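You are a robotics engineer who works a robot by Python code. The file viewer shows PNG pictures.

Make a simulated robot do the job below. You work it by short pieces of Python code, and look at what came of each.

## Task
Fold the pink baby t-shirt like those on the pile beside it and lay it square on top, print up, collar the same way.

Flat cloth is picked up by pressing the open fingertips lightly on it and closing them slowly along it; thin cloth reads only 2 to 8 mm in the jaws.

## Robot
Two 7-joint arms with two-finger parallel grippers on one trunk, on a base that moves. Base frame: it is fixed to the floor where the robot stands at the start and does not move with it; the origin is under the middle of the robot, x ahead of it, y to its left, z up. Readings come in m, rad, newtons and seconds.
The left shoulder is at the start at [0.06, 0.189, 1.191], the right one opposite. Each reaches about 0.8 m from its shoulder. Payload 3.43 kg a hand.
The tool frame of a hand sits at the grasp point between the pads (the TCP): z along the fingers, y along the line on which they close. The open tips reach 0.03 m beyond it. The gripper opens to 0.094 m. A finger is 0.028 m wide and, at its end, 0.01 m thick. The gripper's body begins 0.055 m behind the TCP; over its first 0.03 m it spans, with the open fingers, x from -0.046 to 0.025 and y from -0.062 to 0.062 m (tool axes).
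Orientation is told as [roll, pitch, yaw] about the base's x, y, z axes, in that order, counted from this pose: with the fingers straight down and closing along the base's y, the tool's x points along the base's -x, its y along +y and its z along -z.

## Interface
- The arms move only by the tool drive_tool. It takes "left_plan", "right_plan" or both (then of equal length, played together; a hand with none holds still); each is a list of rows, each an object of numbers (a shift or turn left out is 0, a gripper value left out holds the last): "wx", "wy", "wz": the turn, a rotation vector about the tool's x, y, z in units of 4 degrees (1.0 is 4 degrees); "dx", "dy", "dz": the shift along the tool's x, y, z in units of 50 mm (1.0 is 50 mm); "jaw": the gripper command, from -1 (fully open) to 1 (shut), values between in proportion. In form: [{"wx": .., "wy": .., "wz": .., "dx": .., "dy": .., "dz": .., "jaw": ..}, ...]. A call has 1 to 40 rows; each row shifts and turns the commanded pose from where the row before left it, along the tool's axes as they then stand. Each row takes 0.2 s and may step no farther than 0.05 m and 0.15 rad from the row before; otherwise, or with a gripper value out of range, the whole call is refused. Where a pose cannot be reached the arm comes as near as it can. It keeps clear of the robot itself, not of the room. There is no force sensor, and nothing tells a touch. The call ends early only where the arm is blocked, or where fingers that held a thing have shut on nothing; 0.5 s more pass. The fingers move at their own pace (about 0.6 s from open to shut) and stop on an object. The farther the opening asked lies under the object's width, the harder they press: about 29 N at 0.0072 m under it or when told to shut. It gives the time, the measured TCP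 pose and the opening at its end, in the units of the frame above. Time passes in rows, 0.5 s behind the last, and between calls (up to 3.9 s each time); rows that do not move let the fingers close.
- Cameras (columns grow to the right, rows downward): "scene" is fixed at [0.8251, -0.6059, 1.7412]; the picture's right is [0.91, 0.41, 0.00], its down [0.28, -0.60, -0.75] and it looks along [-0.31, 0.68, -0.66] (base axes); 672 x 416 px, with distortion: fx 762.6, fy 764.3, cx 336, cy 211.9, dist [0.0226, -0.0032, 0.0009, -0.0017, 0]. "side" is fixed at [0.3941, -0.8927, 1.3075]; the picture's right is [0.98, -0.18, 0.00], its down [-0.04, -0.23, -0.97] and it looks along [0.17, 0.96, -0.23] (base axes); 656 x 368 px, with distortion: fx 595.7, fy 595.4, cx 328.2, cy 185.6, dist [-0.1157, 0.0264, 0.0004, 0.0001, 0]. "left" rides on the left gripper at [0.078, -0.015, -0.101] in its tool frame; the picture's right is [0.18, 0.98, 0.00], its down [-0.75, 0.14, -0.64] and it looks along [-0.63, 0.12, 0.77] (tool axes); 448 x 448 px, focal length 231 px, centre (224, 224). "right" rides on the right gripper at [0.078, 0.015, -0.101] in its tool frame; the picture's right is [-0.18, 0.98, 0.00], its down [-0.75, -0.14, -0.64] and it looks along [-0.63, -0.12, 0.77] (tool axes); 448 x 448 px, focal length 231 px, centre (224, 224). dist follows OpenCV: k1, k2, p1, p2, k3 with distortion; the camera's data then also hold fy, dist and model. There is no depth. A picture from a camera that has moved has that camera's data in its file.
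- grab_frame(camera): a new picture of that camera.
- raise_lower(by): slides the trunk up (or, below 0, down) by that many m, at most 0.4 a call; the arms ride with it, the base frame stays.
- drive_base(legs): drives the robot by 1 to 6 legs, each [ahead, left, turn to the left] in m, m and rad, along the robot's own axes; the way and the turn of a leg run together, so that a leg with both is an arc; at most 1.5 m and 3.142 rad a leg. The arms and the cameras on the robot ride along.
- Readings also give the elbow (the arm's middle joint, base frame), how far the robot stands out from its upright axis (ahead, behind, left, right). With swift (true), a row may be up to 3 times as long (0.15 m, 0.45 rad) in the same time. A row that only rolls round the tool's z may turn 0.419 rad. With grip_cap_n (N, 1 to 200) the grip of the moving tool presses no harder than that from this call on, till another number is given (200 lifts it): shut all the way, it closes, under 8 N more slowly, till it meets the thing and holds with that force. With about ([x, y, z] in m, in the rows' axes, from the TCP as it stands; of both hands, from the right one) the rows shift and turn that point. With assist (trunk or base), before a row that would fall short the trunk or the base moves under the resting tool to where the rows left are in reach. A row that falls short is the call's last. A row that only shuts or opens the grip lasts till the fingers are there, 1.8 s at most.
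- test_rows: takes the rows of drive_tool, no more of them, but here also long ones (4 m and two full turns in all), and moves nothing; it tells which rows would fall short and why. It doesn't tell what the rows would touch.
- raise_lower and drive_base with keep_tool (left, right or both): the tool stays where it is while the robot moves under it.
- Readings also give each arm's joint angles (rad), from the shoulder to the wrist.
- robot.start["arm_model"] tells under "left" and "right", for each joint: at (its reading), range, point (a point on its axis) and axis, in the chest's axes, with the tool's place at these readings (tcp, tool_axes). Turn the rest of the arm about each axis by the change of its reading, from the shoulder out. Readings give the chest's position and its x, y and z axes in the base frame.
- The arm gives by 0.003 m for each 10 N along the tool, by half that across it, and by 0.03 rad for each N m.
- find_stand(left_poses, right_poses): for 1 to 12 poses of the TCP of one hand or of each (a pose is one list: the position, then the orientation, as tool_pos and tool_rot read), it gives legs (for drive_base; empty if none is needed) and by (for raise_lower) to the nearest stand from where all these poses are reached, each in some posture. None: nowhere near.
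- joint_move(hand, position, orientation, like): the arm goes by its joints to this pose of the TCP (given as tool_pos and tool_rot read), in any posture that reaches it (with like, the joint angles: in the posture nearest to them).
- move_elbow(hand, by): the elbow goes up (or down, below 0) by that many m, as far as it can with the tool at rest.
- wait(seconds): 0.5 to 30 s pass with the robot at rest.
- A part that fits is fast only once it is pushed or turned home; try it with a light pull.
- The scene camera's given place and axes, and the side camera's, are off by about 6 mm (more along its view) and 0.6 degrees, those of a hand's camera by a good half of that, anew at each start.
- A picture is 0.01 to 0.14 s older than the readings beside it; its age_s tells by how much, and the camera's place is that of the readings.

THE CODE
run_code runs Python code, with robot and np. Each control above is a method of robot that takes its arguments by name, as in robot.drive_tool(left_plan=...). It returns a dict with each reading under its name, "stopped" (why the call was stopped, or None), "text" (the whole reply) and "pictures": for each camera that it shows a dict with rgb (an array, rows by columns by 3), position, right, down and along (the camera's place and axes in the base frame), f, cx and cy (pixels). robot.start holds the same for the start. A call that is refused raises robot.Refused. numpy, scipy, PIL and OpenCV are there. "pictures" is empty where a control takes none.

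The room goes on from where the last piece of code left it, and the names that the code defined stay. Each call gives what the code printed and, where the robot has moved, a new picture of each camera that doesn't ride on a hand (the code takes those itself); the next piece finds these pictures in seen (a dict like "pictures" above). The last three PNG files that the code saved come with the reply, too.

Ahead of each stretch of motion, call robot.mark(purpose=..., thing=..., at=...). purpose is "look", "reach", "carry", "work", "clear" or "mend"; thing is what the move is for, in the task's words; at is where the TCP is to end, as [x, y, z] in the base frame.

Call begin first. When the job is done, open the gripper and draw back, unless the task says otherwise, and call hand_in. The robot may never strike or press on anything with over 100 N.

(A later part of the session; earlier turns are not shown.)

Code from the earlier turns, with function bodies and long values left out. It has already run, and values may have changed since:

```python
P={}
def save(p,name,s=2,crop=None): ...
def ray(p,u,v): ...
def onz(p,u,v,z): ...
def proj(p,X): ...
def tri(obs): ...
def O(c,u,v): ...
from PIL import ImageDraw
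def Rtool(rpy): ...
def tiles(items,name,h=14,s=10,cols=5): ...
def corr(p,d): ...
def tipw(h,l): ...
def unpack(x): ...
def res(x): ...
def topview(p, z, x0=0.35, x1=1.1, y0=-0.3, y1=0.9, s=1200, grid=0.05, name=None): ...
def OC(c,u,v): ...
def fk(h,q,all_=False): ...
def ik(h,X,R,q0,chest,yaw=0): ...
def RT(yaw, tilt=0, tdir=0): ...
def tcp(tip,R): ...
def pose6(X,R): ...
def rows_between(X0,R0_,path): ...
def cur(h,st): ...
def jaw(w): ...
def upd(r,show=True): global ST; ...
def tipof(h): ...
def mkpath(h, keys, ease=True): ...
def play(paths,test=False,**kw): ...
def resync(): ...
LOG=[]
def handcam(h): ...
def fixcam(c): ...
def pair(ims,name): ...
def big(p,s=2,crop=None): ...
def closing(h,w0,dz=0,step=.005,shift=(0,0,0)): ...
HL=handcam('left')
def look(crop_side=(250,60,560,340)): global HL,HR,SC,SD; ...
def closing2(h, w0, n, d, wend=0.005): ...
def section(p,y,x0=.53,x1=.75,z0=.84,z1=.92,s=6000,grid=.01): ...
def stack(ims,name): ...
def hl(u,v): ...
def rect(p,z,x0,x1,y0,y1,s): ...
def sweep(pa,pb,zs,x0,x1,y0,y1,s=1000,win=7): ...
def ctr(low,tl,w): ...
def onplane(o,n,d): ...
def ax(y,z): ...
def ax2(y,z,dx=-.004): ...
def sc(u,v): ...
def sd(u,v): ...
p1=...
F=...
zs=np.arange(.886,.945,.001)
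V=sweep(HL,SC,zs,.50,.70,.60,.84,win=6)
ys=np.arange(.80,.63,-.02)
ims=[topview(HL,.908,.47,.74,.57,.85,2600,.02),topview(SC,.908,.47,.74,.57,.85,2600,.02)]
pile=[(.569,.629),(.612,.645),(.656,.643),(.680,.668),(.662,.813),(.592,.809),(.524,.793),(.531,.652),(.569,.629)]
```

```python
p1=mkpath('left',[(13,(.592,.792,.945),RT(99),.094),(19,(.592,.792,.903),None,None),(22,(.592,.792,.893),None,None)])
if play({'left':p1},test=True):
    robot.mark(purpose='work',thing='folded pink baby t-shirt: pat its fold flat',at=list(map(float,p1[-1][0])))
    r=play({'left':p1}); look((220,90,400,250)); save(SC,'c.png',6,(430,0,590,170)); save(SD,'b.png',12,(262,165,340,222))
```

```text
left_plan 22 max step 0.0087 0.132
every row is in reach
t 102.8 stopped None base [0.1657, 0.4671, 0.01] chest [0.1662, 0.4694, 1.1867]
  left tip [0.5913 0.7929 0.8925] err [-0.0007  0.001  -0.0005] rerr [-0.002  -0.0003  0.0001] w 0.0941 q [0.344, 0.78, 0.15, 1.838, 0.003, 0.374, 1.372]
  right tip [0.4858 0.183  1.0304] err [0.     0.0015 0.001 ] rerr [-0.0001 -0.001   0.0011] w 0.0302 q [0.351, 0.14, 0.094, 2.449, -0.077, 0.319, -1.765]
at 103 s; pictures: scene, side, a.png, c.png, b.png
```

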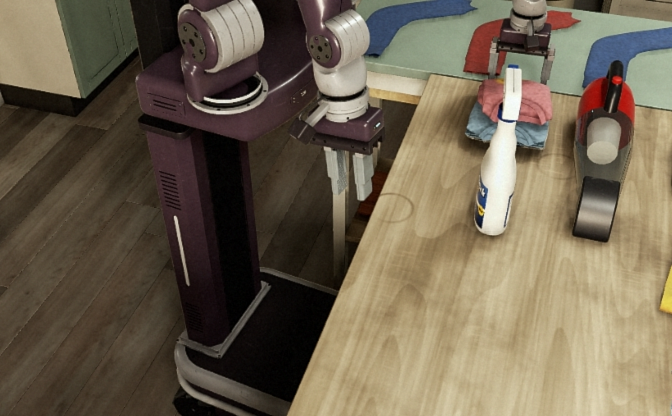

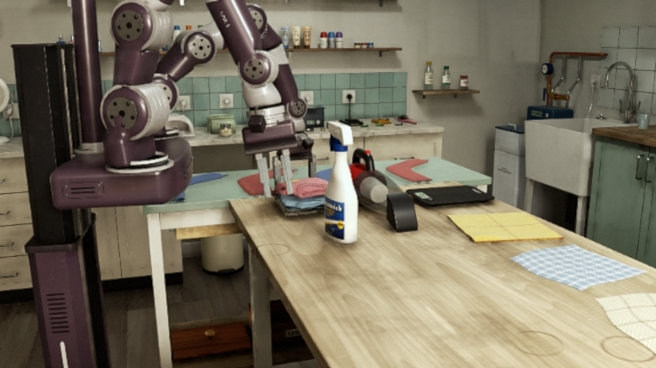

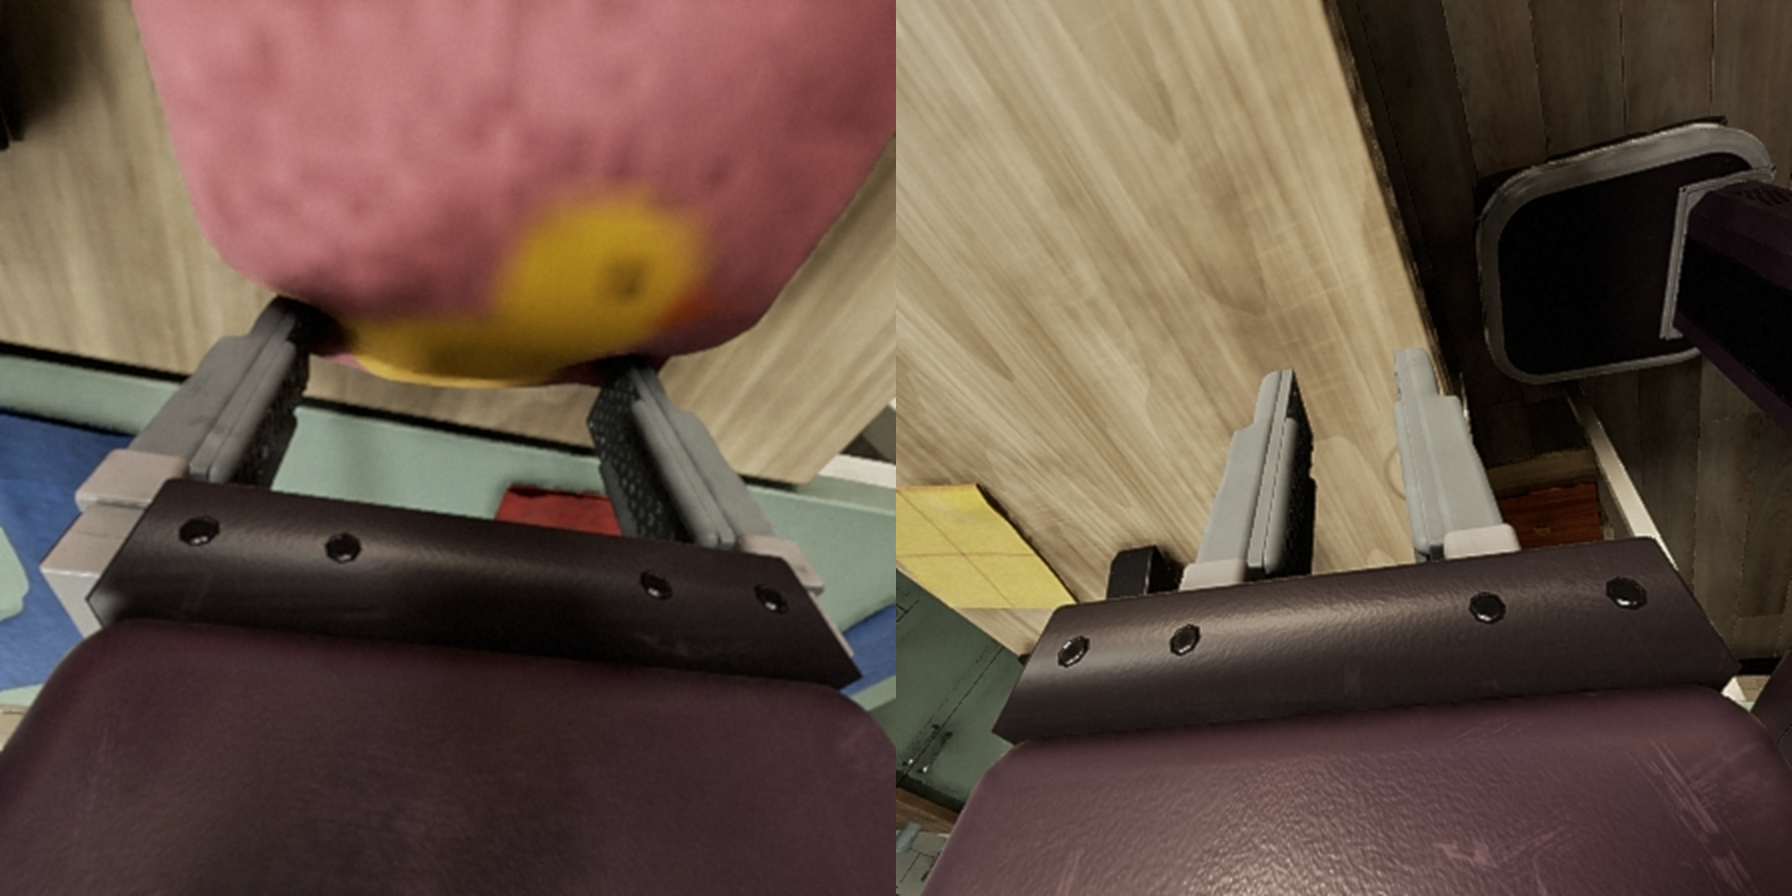

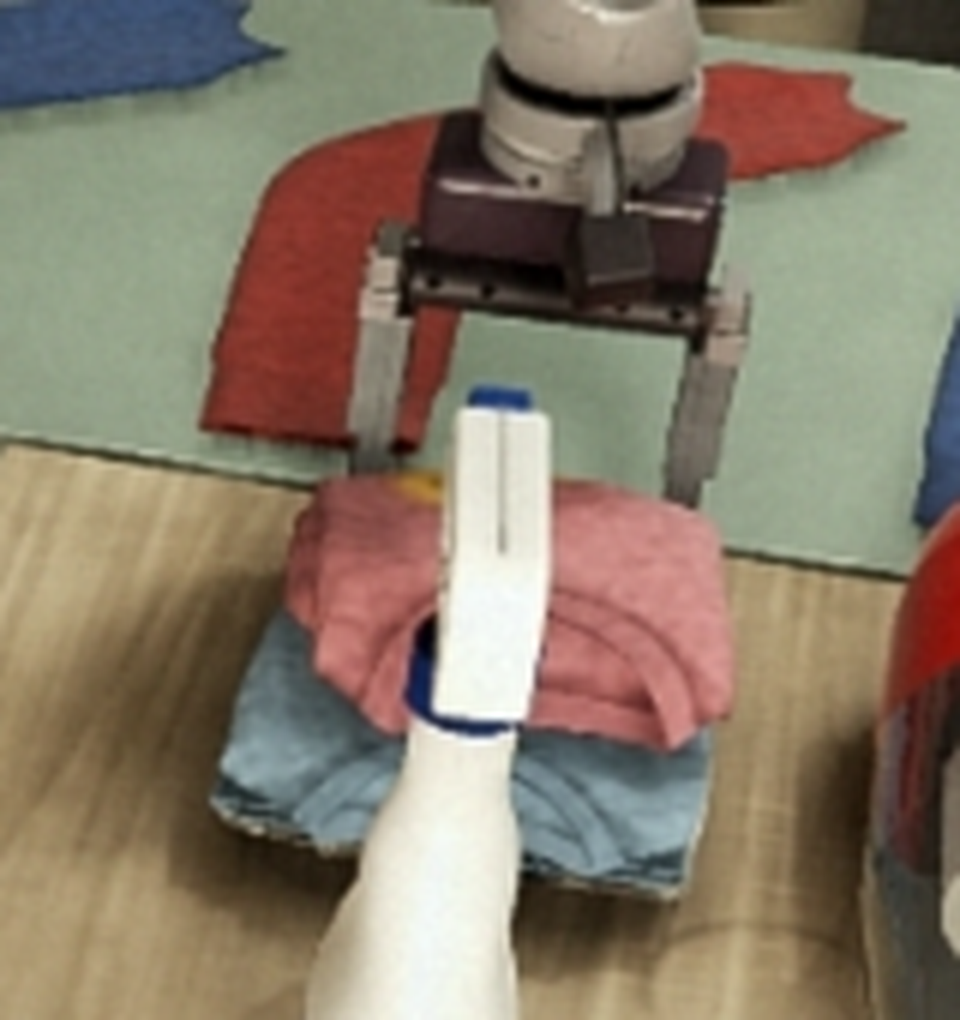

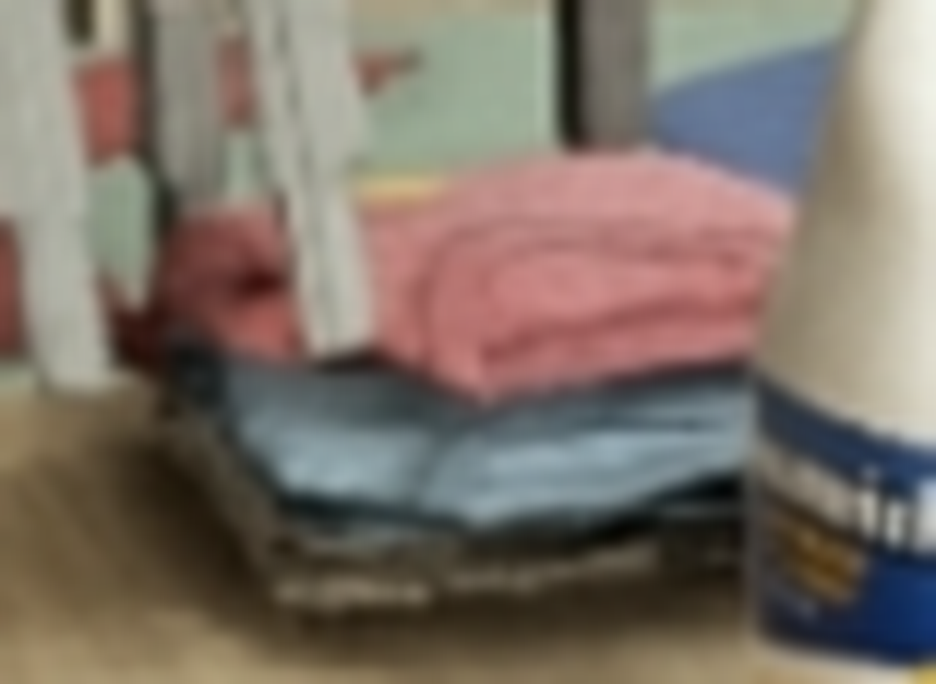

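```python
def sd2(u,v): return (SD,262+u/12-.45,165+v/12-.45)
F={'blue near shoulder':[sc(218,768),sd2(288,482)],
'blue near collar tip':[sc(322,853),sd2(470,528)],
'pink near collar tip':[sc(385,733),sd2(487,403)],
'pink eye':[sc(425,490),hl(622,278)]}
for k,o in F.items(): print(k,tri(o))
print('blue far collar tip',onz(*sc(600,882),.884),'near',onz(*sc(322,853),.88),'near shoulder',onz(*sc(218,768),.886),'far shoulder',onz(*sc(695,845),.886))
print('bottom near corner',onz(*sd2(280,600),.858),'was',onz(*sd2(232,575),.858))
ims=[topview(SC,.886,.47,.74,.55,.85,2600,.02),topview(SC,.91,.47,.74,.55,.85,2600,.02)]
for im in ims: ImageDraw.Draw(im).line([((.85-y)*2600,(.74-x)*2600) for x,y in pile],fill=(0,0,255),width=2)
pair(ims,'a.png')
pair([big(P['scene'],7,(455,55,575,165)),big(SC,7,(455,55,575,165))],'b.png')
stack([big(P['side'],12,(255,170,345,225)),big(SD,12,(255,170,345,225))],'c.png')
```

```text
blue near shoulder (array([0.543 , 0.6025, 0.887 ]), [array([ 0., -0.]), array([-0., -0.])])
blue near collar tip (array([0.5822, 0.5865, 0.8776]), [array([-0.6, -0.8]), array([0.6, 0.4])])
pink near collar tip (array([0.5899, 0.6296, 0.8956]), [array([0.3, 0.4]), array([-0.3, -0.3])])
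pink eye (array([0.5685, 0.7461, 0.9146]), [array([0.5, 0.4]), array([2.5, 1.7])])
blue far collar tip [0.6689 0.5963 0.884 ] near [0.5844 0.5814 0.88  ] near shoulder [0.5425 0.6041 0.886 ] far shoulder [0.6917 0.6247 0.886 ]
bottom near corner [0.5413 0.6101 0.858 ] was [0.5329 0.6317 0.858 ]
at 103 s; pictures: a.png, b.png, c.png
```

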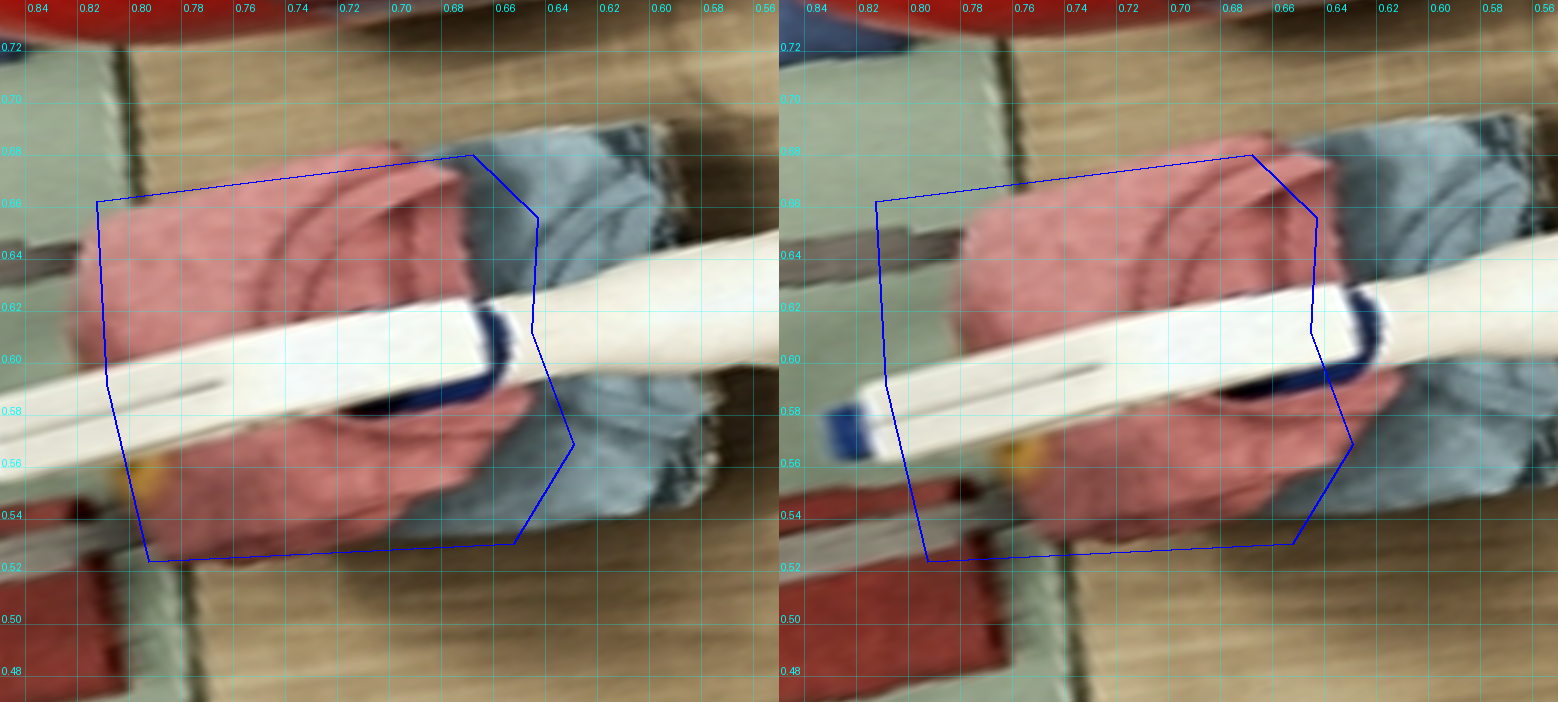

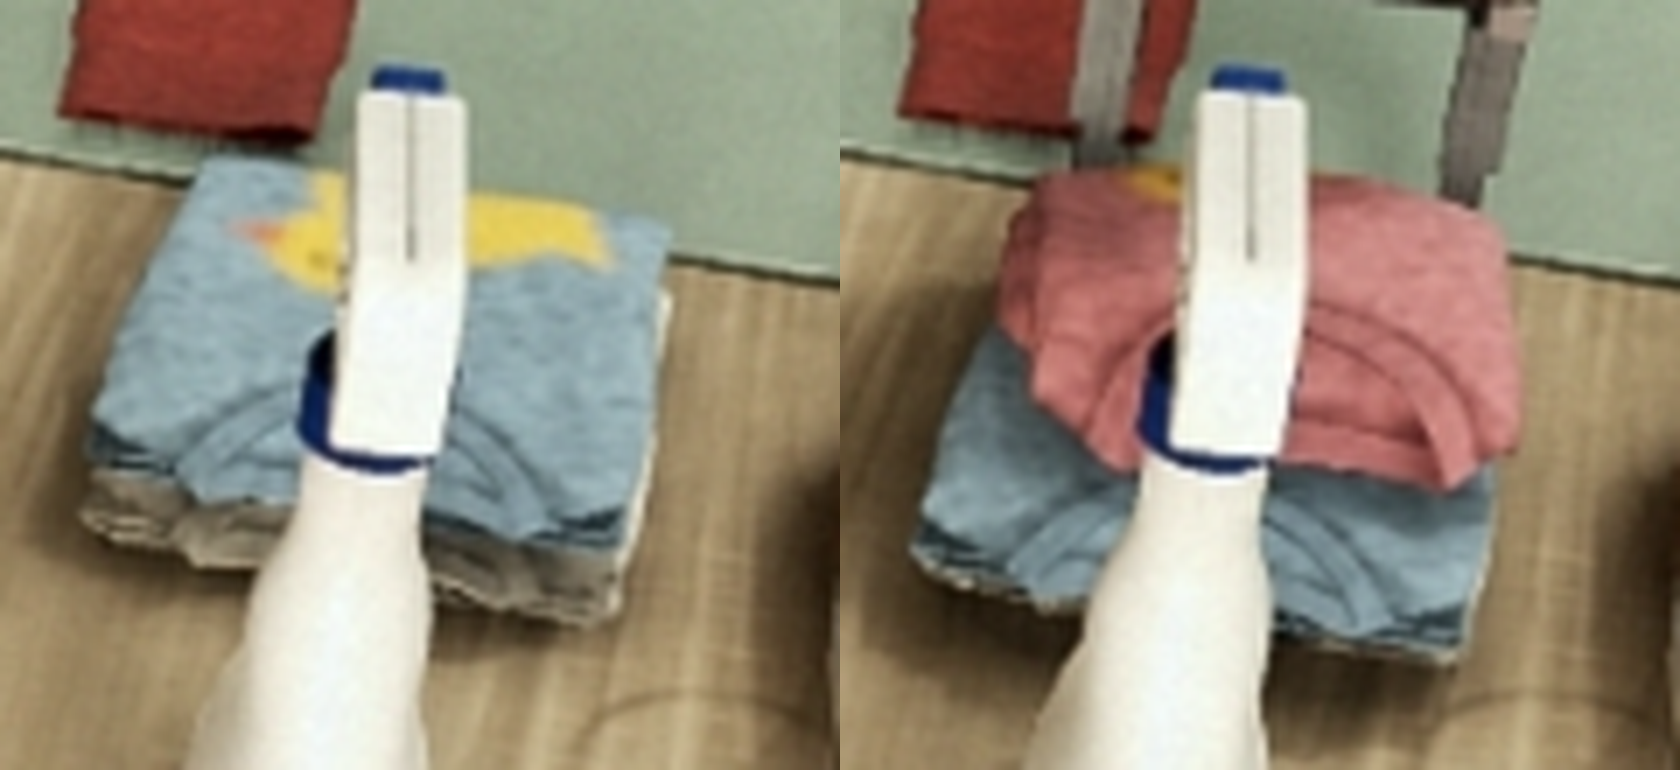

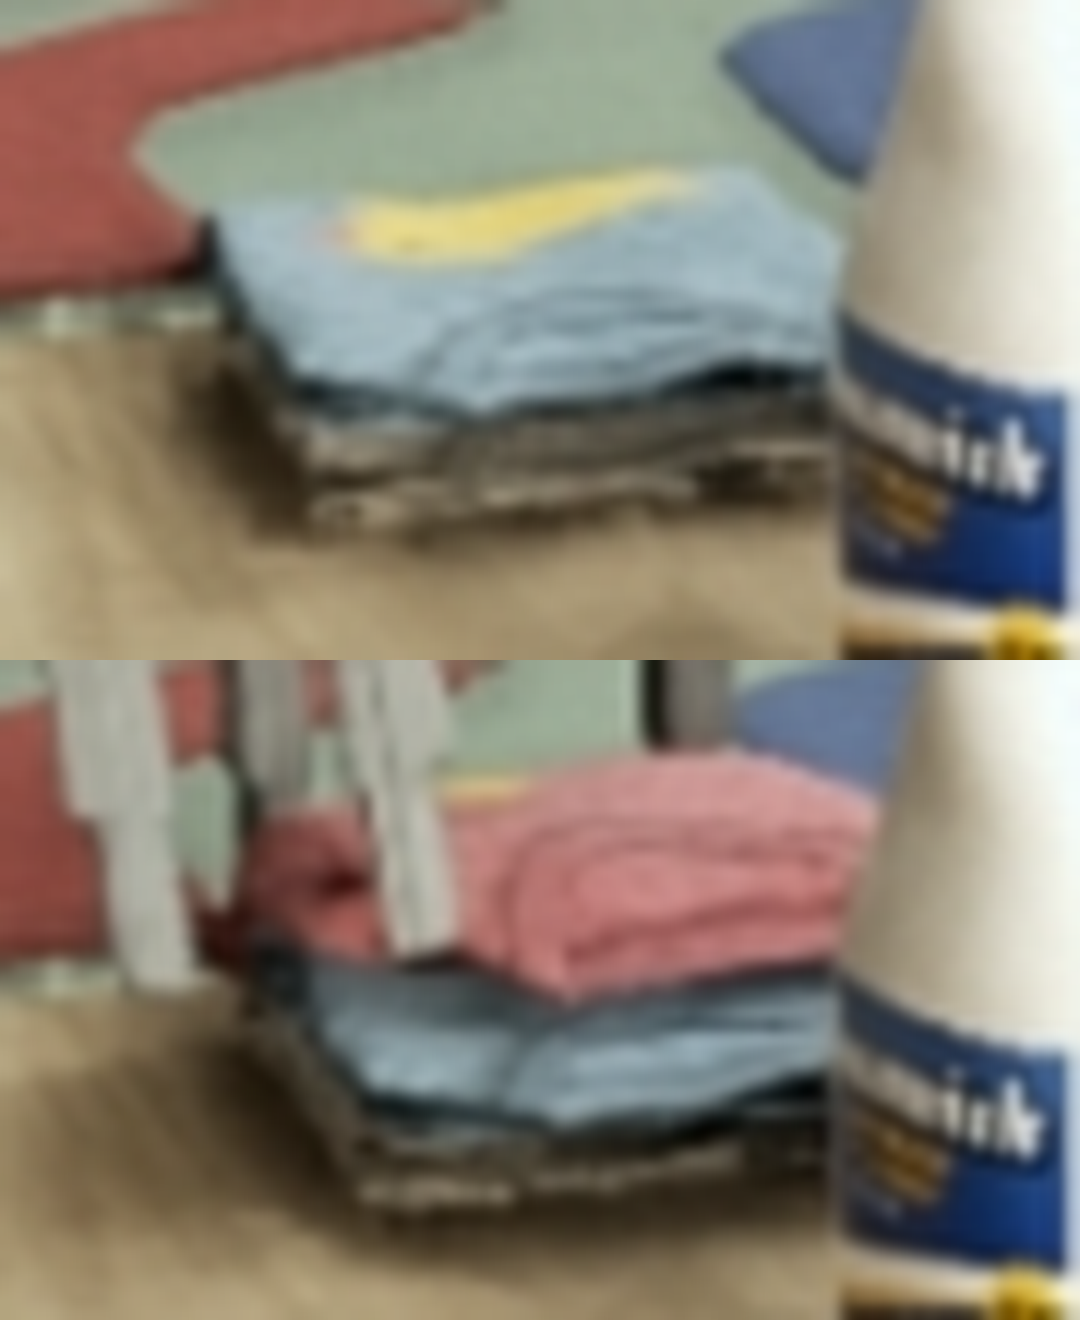

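```python
p1=mkpath('left',[(5,(.592,.793,.94),RT(97),None),(17,(.585,.845,.965),RT(8,20,-82),.06)])
if play({'left':p1},test=True):
    robot.mark(purpose='mend',thing='folded pink baby t-shirt: take it by its fold again',at=list(map(float,p1[-1][0])))
    r=play({'left':p1}); look((220,90,400,250)); save(SC,'c.png',6,(430,0,590,170)); save(SD,'b.png',12,(262,165,340,222))
```

```text
left_plan 17 max step 0.0122 0.146
every row is in reach
t 106.7 stopped None base [0.1656, 0.4671, 0.01] chest [0.1663, 0.4699, 1.187]
  left tip [0.5841 0.8475 0.9639] err [-0.001   0.0026 -0.0012] rerr [-0.0049 -0.0007  0.0034] w 0.0601 q [0.649, 0.733, 0.136, 1.632, 0.408, 0.862, -0.819]
  right tip [0.4861 0.1837 1.03  ] err [0.0003 0.0022 0.0006] rerr [-0.002   0.0002  0.    ] w 0.0302 q [0.351, 0.141, 0.094, 2.449, -0.077, 0.319, -1.765]
at 107 s; pictures: scene, side, a.png, c.png, b.png
```

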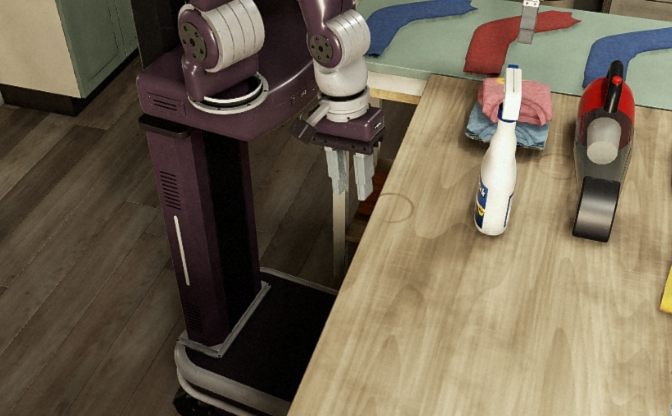

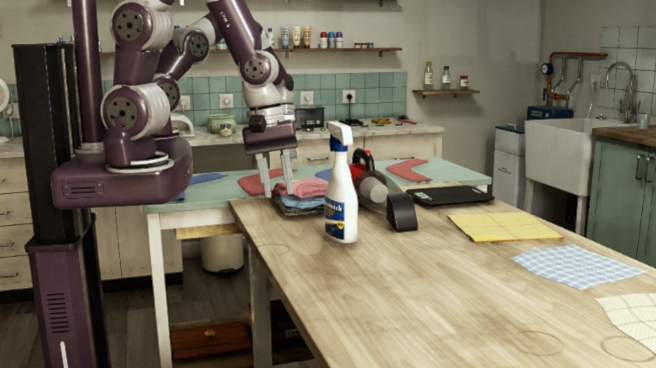

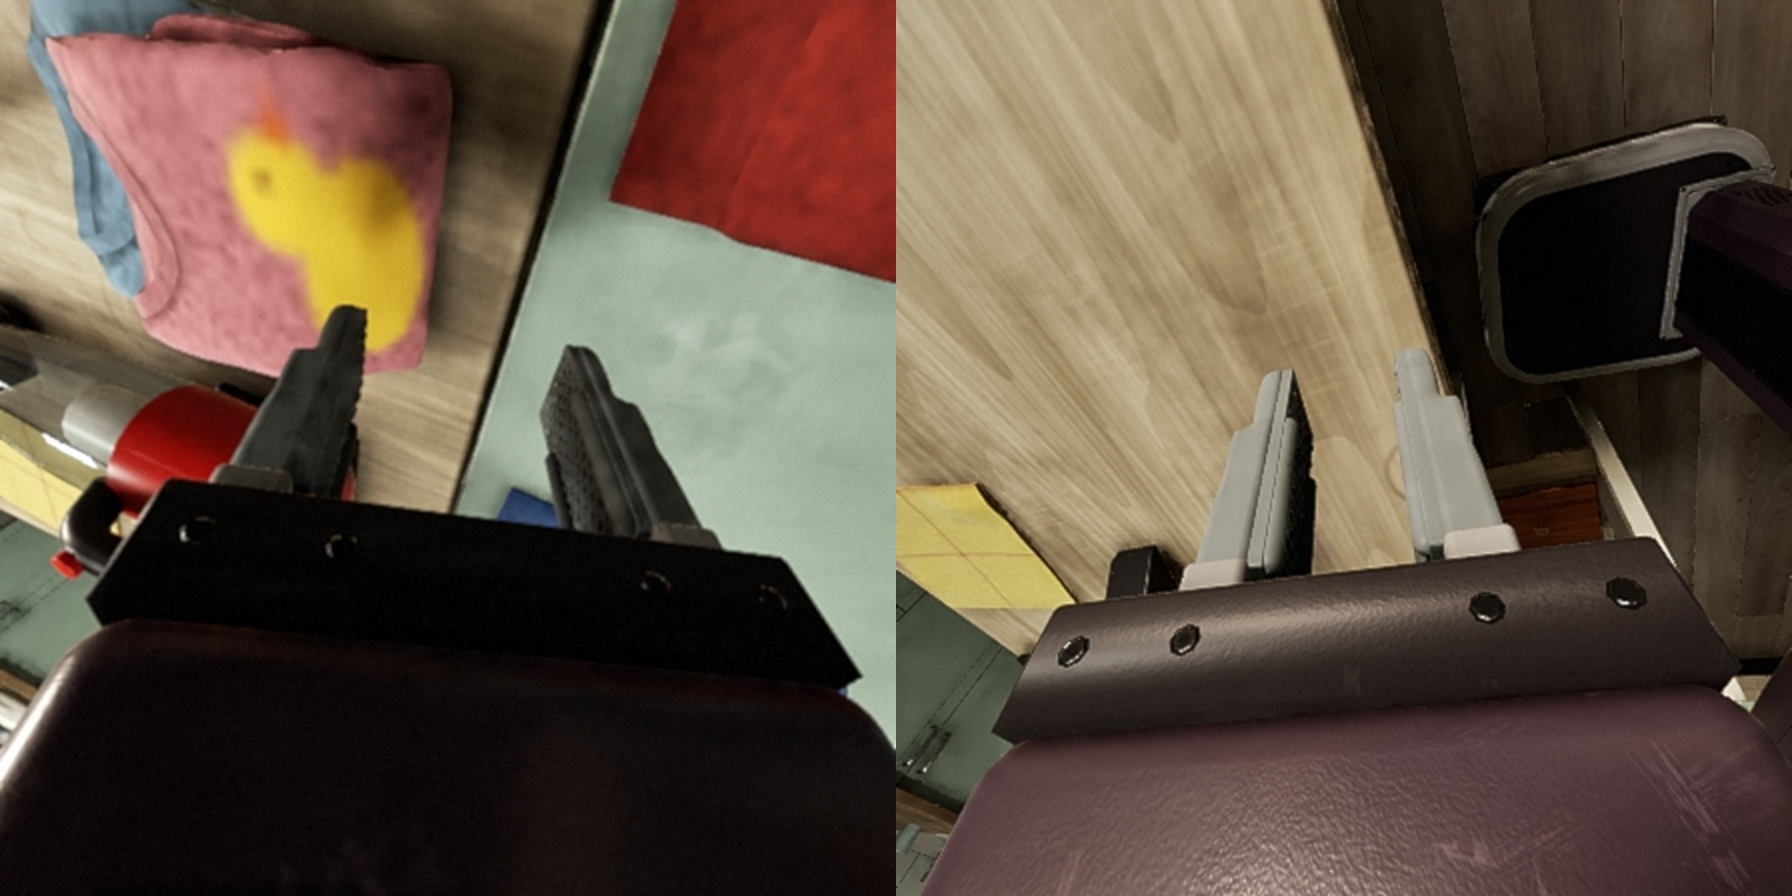

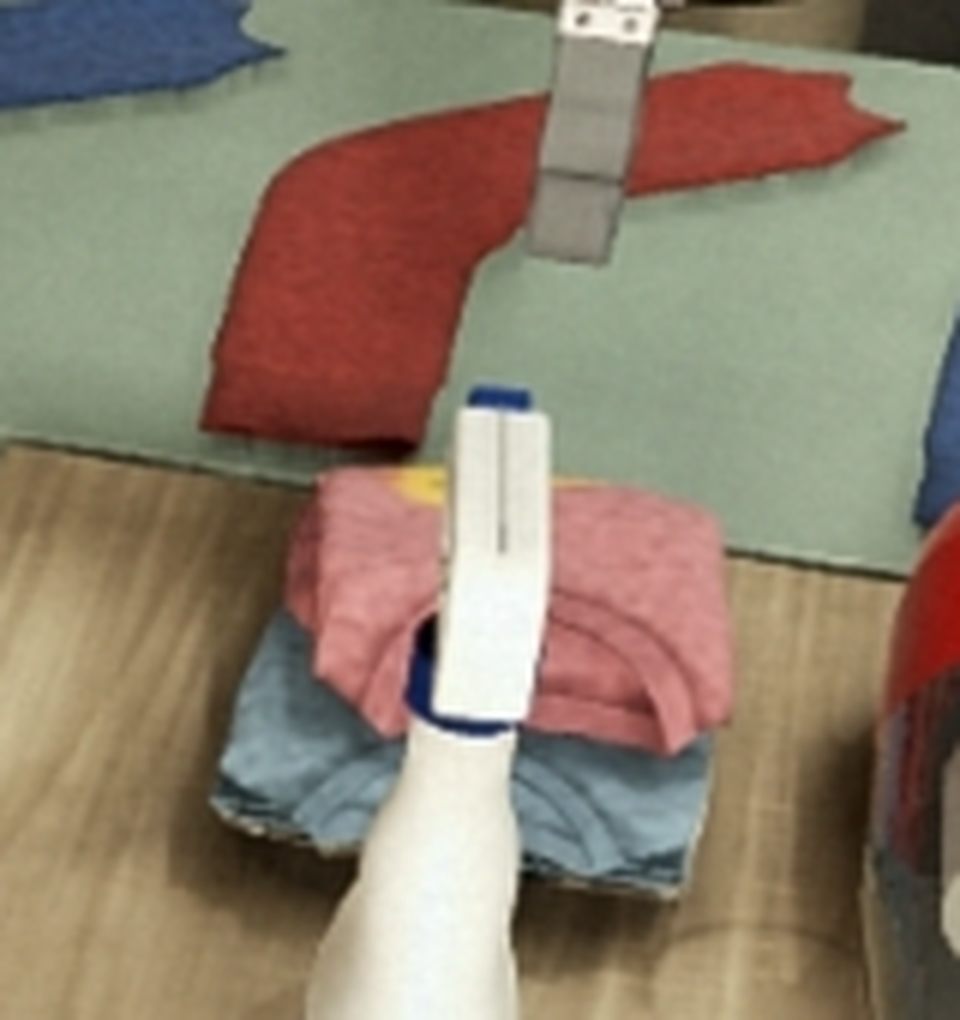

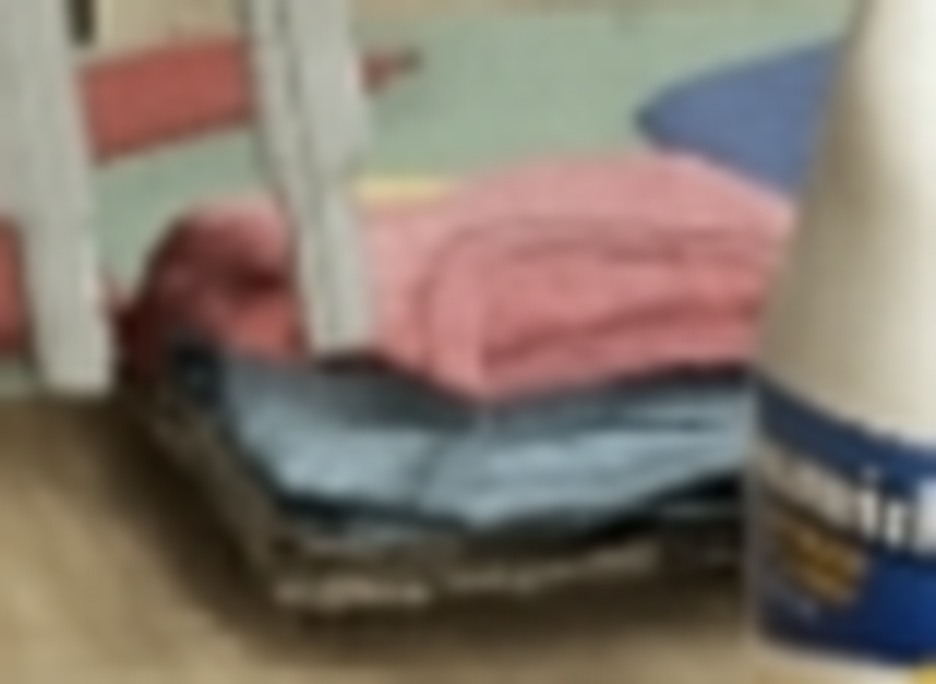

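```python
print('nose near corner',tri([sd2(122,335),hl(447,72)]))
print('eye',tri([sc(432,482),hl(262,178)]))
print('near shoulder',tri([sc(318,665),hl(47,42)]))
for z in(.865,.875,.885,.895):print(z,[np.round(onz(*hl(u,v),z)[:2],3) for u,v in[(450,75),(440,220),(420,365),(422,260)]])
# second view: the earlier left picture, taken while the fingers still touched
pair([topview(HL,.88,.47,.74,.57,.87,2600,.02),big(HL,4,(0,0,260,200))],'a.png')
print(len(LOG))
```

```text
nose near corner (array([0.5229, 0.7856, 0.8748]), [array([ 0.2, -0. ]), array([ 0.2, -0.6])])
eye (array([0.572 , 0.741 , 0.9227]), [array([ 0.9, -0.1]), array([-0.2, -2.7])])
near shoulder (array([0.565 , 0.6328, 0.9139]), [array([ 0.6, -0. ]), array([-0.6, -1.9])])
0.865 [array([0.524, 0.784]), array([0.577, 0.797]), array([0.655, 0.81 ]), array([0.598, 0.794])]
0.875 [array([0.524, 0.787]), array([0.574, 0.8  ]), array([0.648, 0.812]), array([0.594, 0.797])]
0.885 [array([0.523, 0.791]), array([0.571, 0.803]), array([0.642, 0.815]), array([0.59, 0.8 ])]
0.895 [array([0.522, 0.794]), array([0.568, 0.806]), array([0.635, 0.817]), array([0.586, 0.803])]
58
at 107 s; pictures: a.png
```

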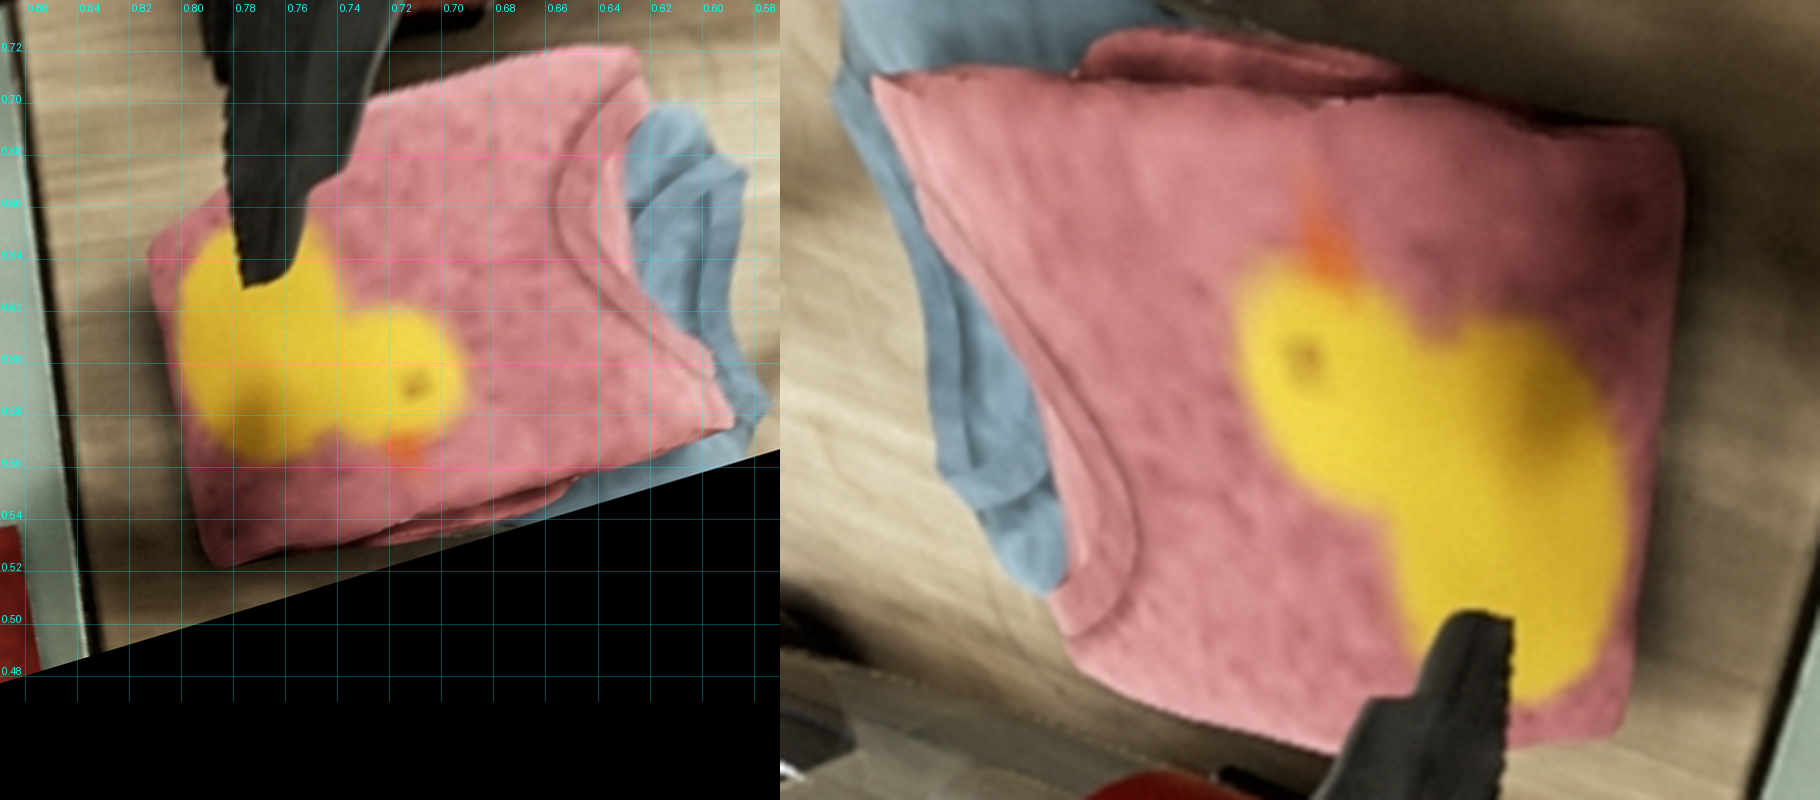

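```python
dv=np.array([np.sin(np.radians(11)),-np.cos(np.radians(11)),0]);N=np.array([.585,.801,0])
def ctr2(s,z,tl,w):
    t=np.radians(tl); return N+dv*(s+np.cos(t)*w/2)+np.array([0,0,z+np.sin(t)*w/2])
Rg=RT(11,34,-79)
p1=mkpath('left',[(6,ctr2(-.028,.885,34,.094),Rg,.094),(10,ctr2(-.018,.8645,34,.094),None,None),(14,ctr2(.004,.8645,34,.094),None,None),(21,ctr2(.014,.897,34,.094),None,None)])
if play({'left':p1},test=True):
    robot.mark(purpose='mend',thing='folded pink baby t-shirt: take it by its fold again',at=list(map(float,p1[-1][0])))
    r=play({'left':p1}); look((220,90,400,250)); save(SC,'c.png',6,(430,0,590,170)); save(SD,'b.png',12,(262,165,340,222))
```

```text
left_plan 21 max step 0.0157 0.045
every row is in reach
t 111.2 stopped None base [0.1656, 0.4672, 0.01] chest [0.1664, 0.4697, 1.1873]
  left tip [0.5946 0.7514 0.9231] err [-0.0005  0.0024 -0.0003] rerr [-0.0019  0.0017  0.004 ] w 0.0941 q [0.562, 0.84, 0.143, 1.747, 0.787, 0.827, -1.04]
  right tip [0.4861 0.1835 1.0299] err [0.0003 0.002  0.0005] rerr [-0.002   0.0002  0.    ] w 0.0302 q [0.351, 0.12, 0.133, 2.428, -0.077, 0.323, -1.765]
at 111 s; pictures: scene, side, a.png, c.png, b.png
```

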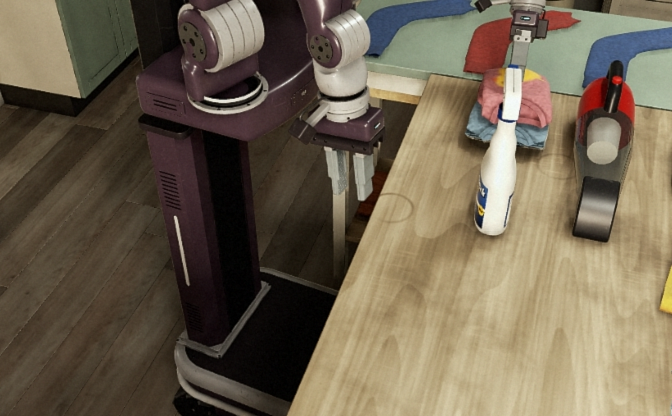

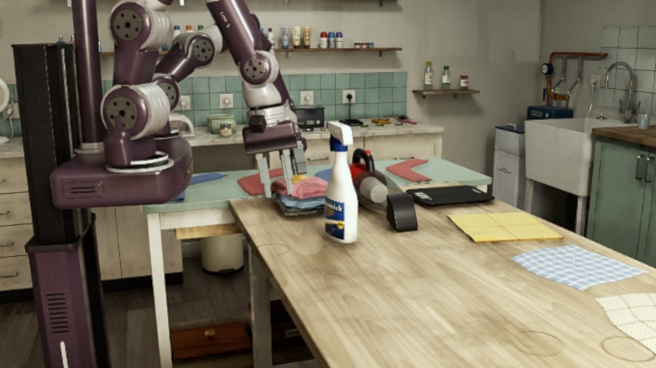

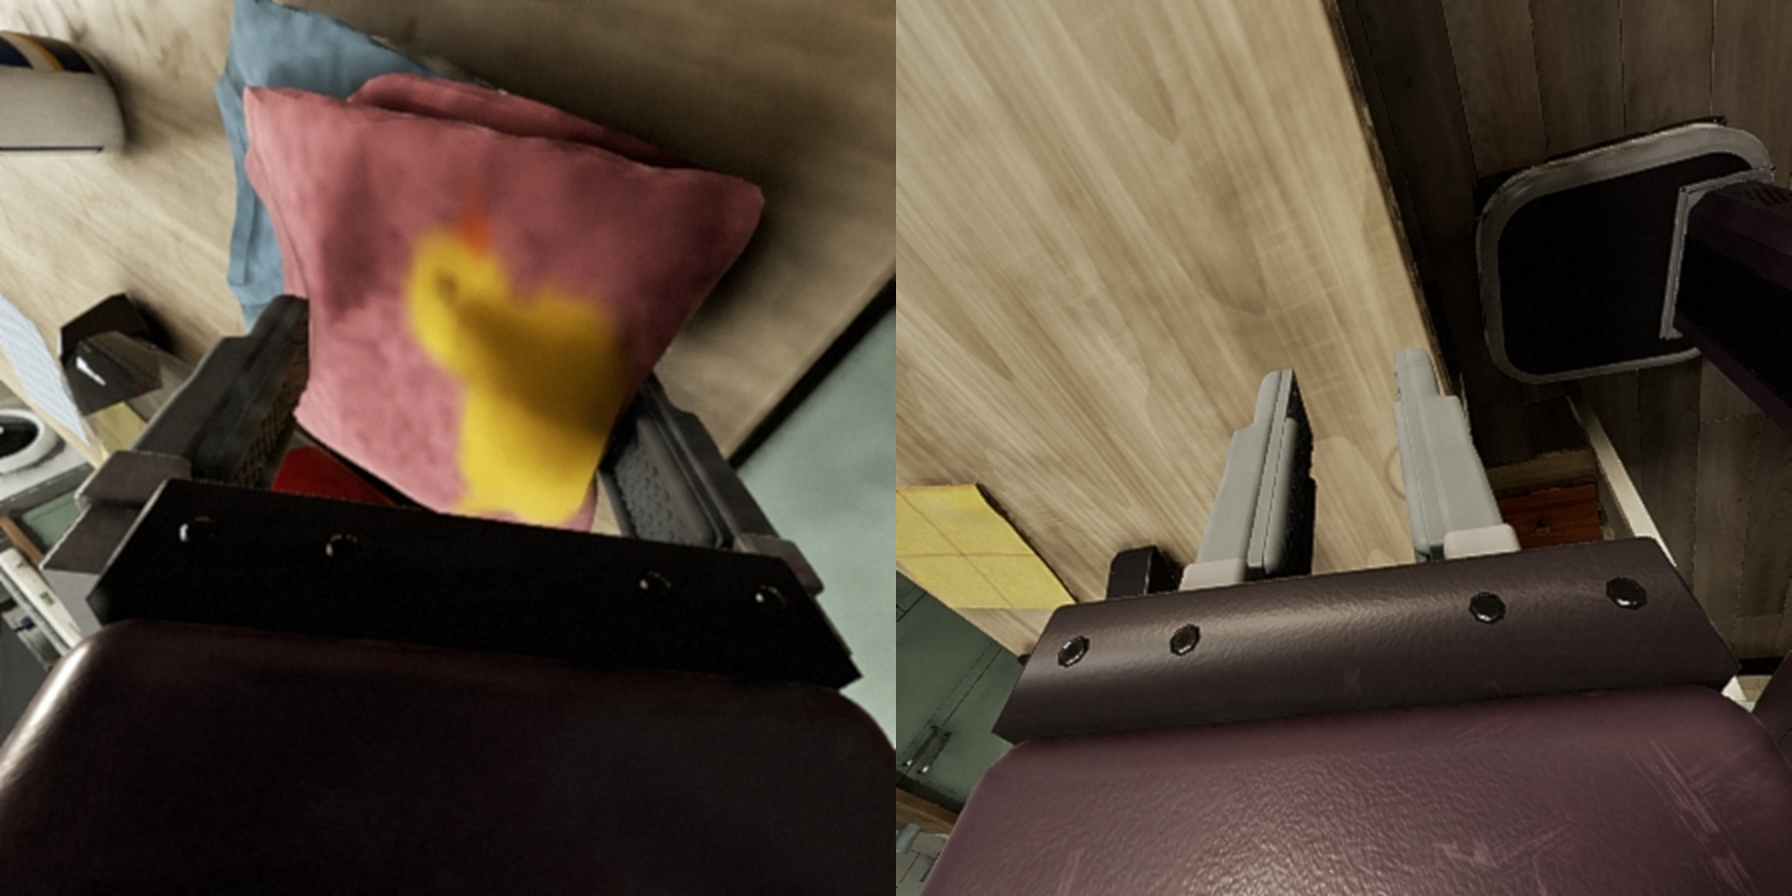

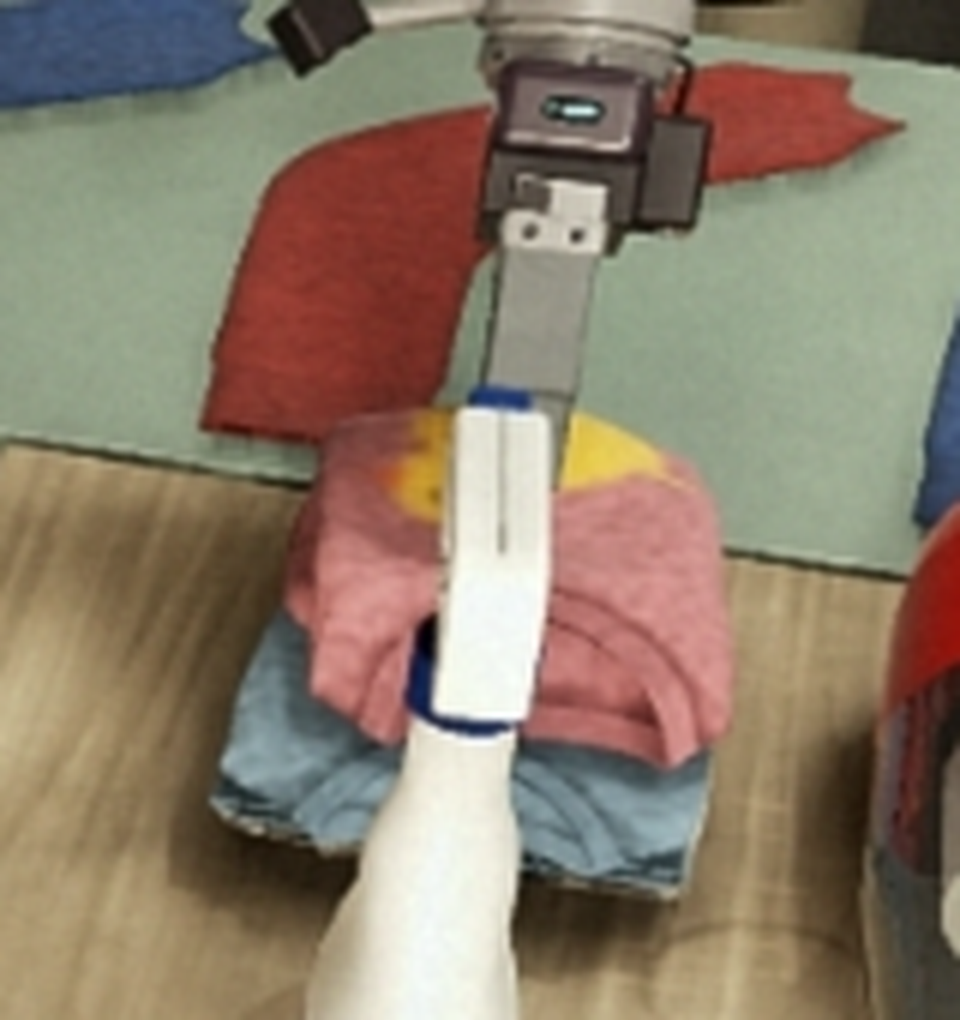

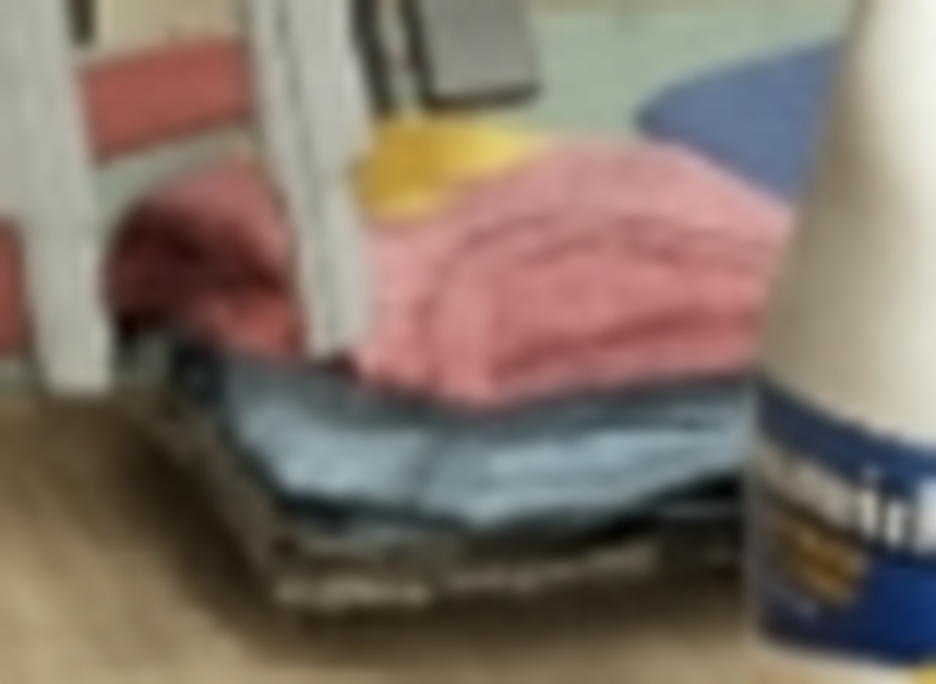

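```python
p=[]
ws=[.086,.077,.068,.059,.051,.043,.036,.029,.022,.015,.007,.007]
for i,w in enumerate(ws):
    f=min(1,(i+1)/5); tl=34+3*f; R=RT(11,tl,-79)
    p.append((tcp(ctr2(.014+.004*f,.897+.012*f,tl,w),R),R,jaw(w) if w>.01 else 1.0))
if play({'left':p},test=True):
    r=play({'left':p}); look((220,90,400,250)); save(SC,'c.png',6,(430,0,590,170)); save(SD,'b.png',12,(262,165,340,222))
```

```text
left_plan 12 max step 0.004 0.01
every row is in reach
t 114.1 stopped None base [0.1656, 0.4671, 0.01] chest [0.1664, 0.4697, 1.1873]
  left tip [0.5883 0.7828 0.9103] err [-0.0007  0.0023 -0.0009] rerr [-0.0037  0.0023  0.004 ] w 0.0088 q [0.656, 0.929, 0.134, 1.649, 0.747, 0.916, -1.08]
  right tip [0.4861 0.1835 1.0299] err [0.0003 0.002  0.0005] rerr [-0.002   0.0002  0.    ] w 0.0302 q [0.351, 0.12, 0.133, 2.428, -0.077, 0.323, -1.765]
at 114 s; pictures: scene, side, a.png, c.png, b.png
```

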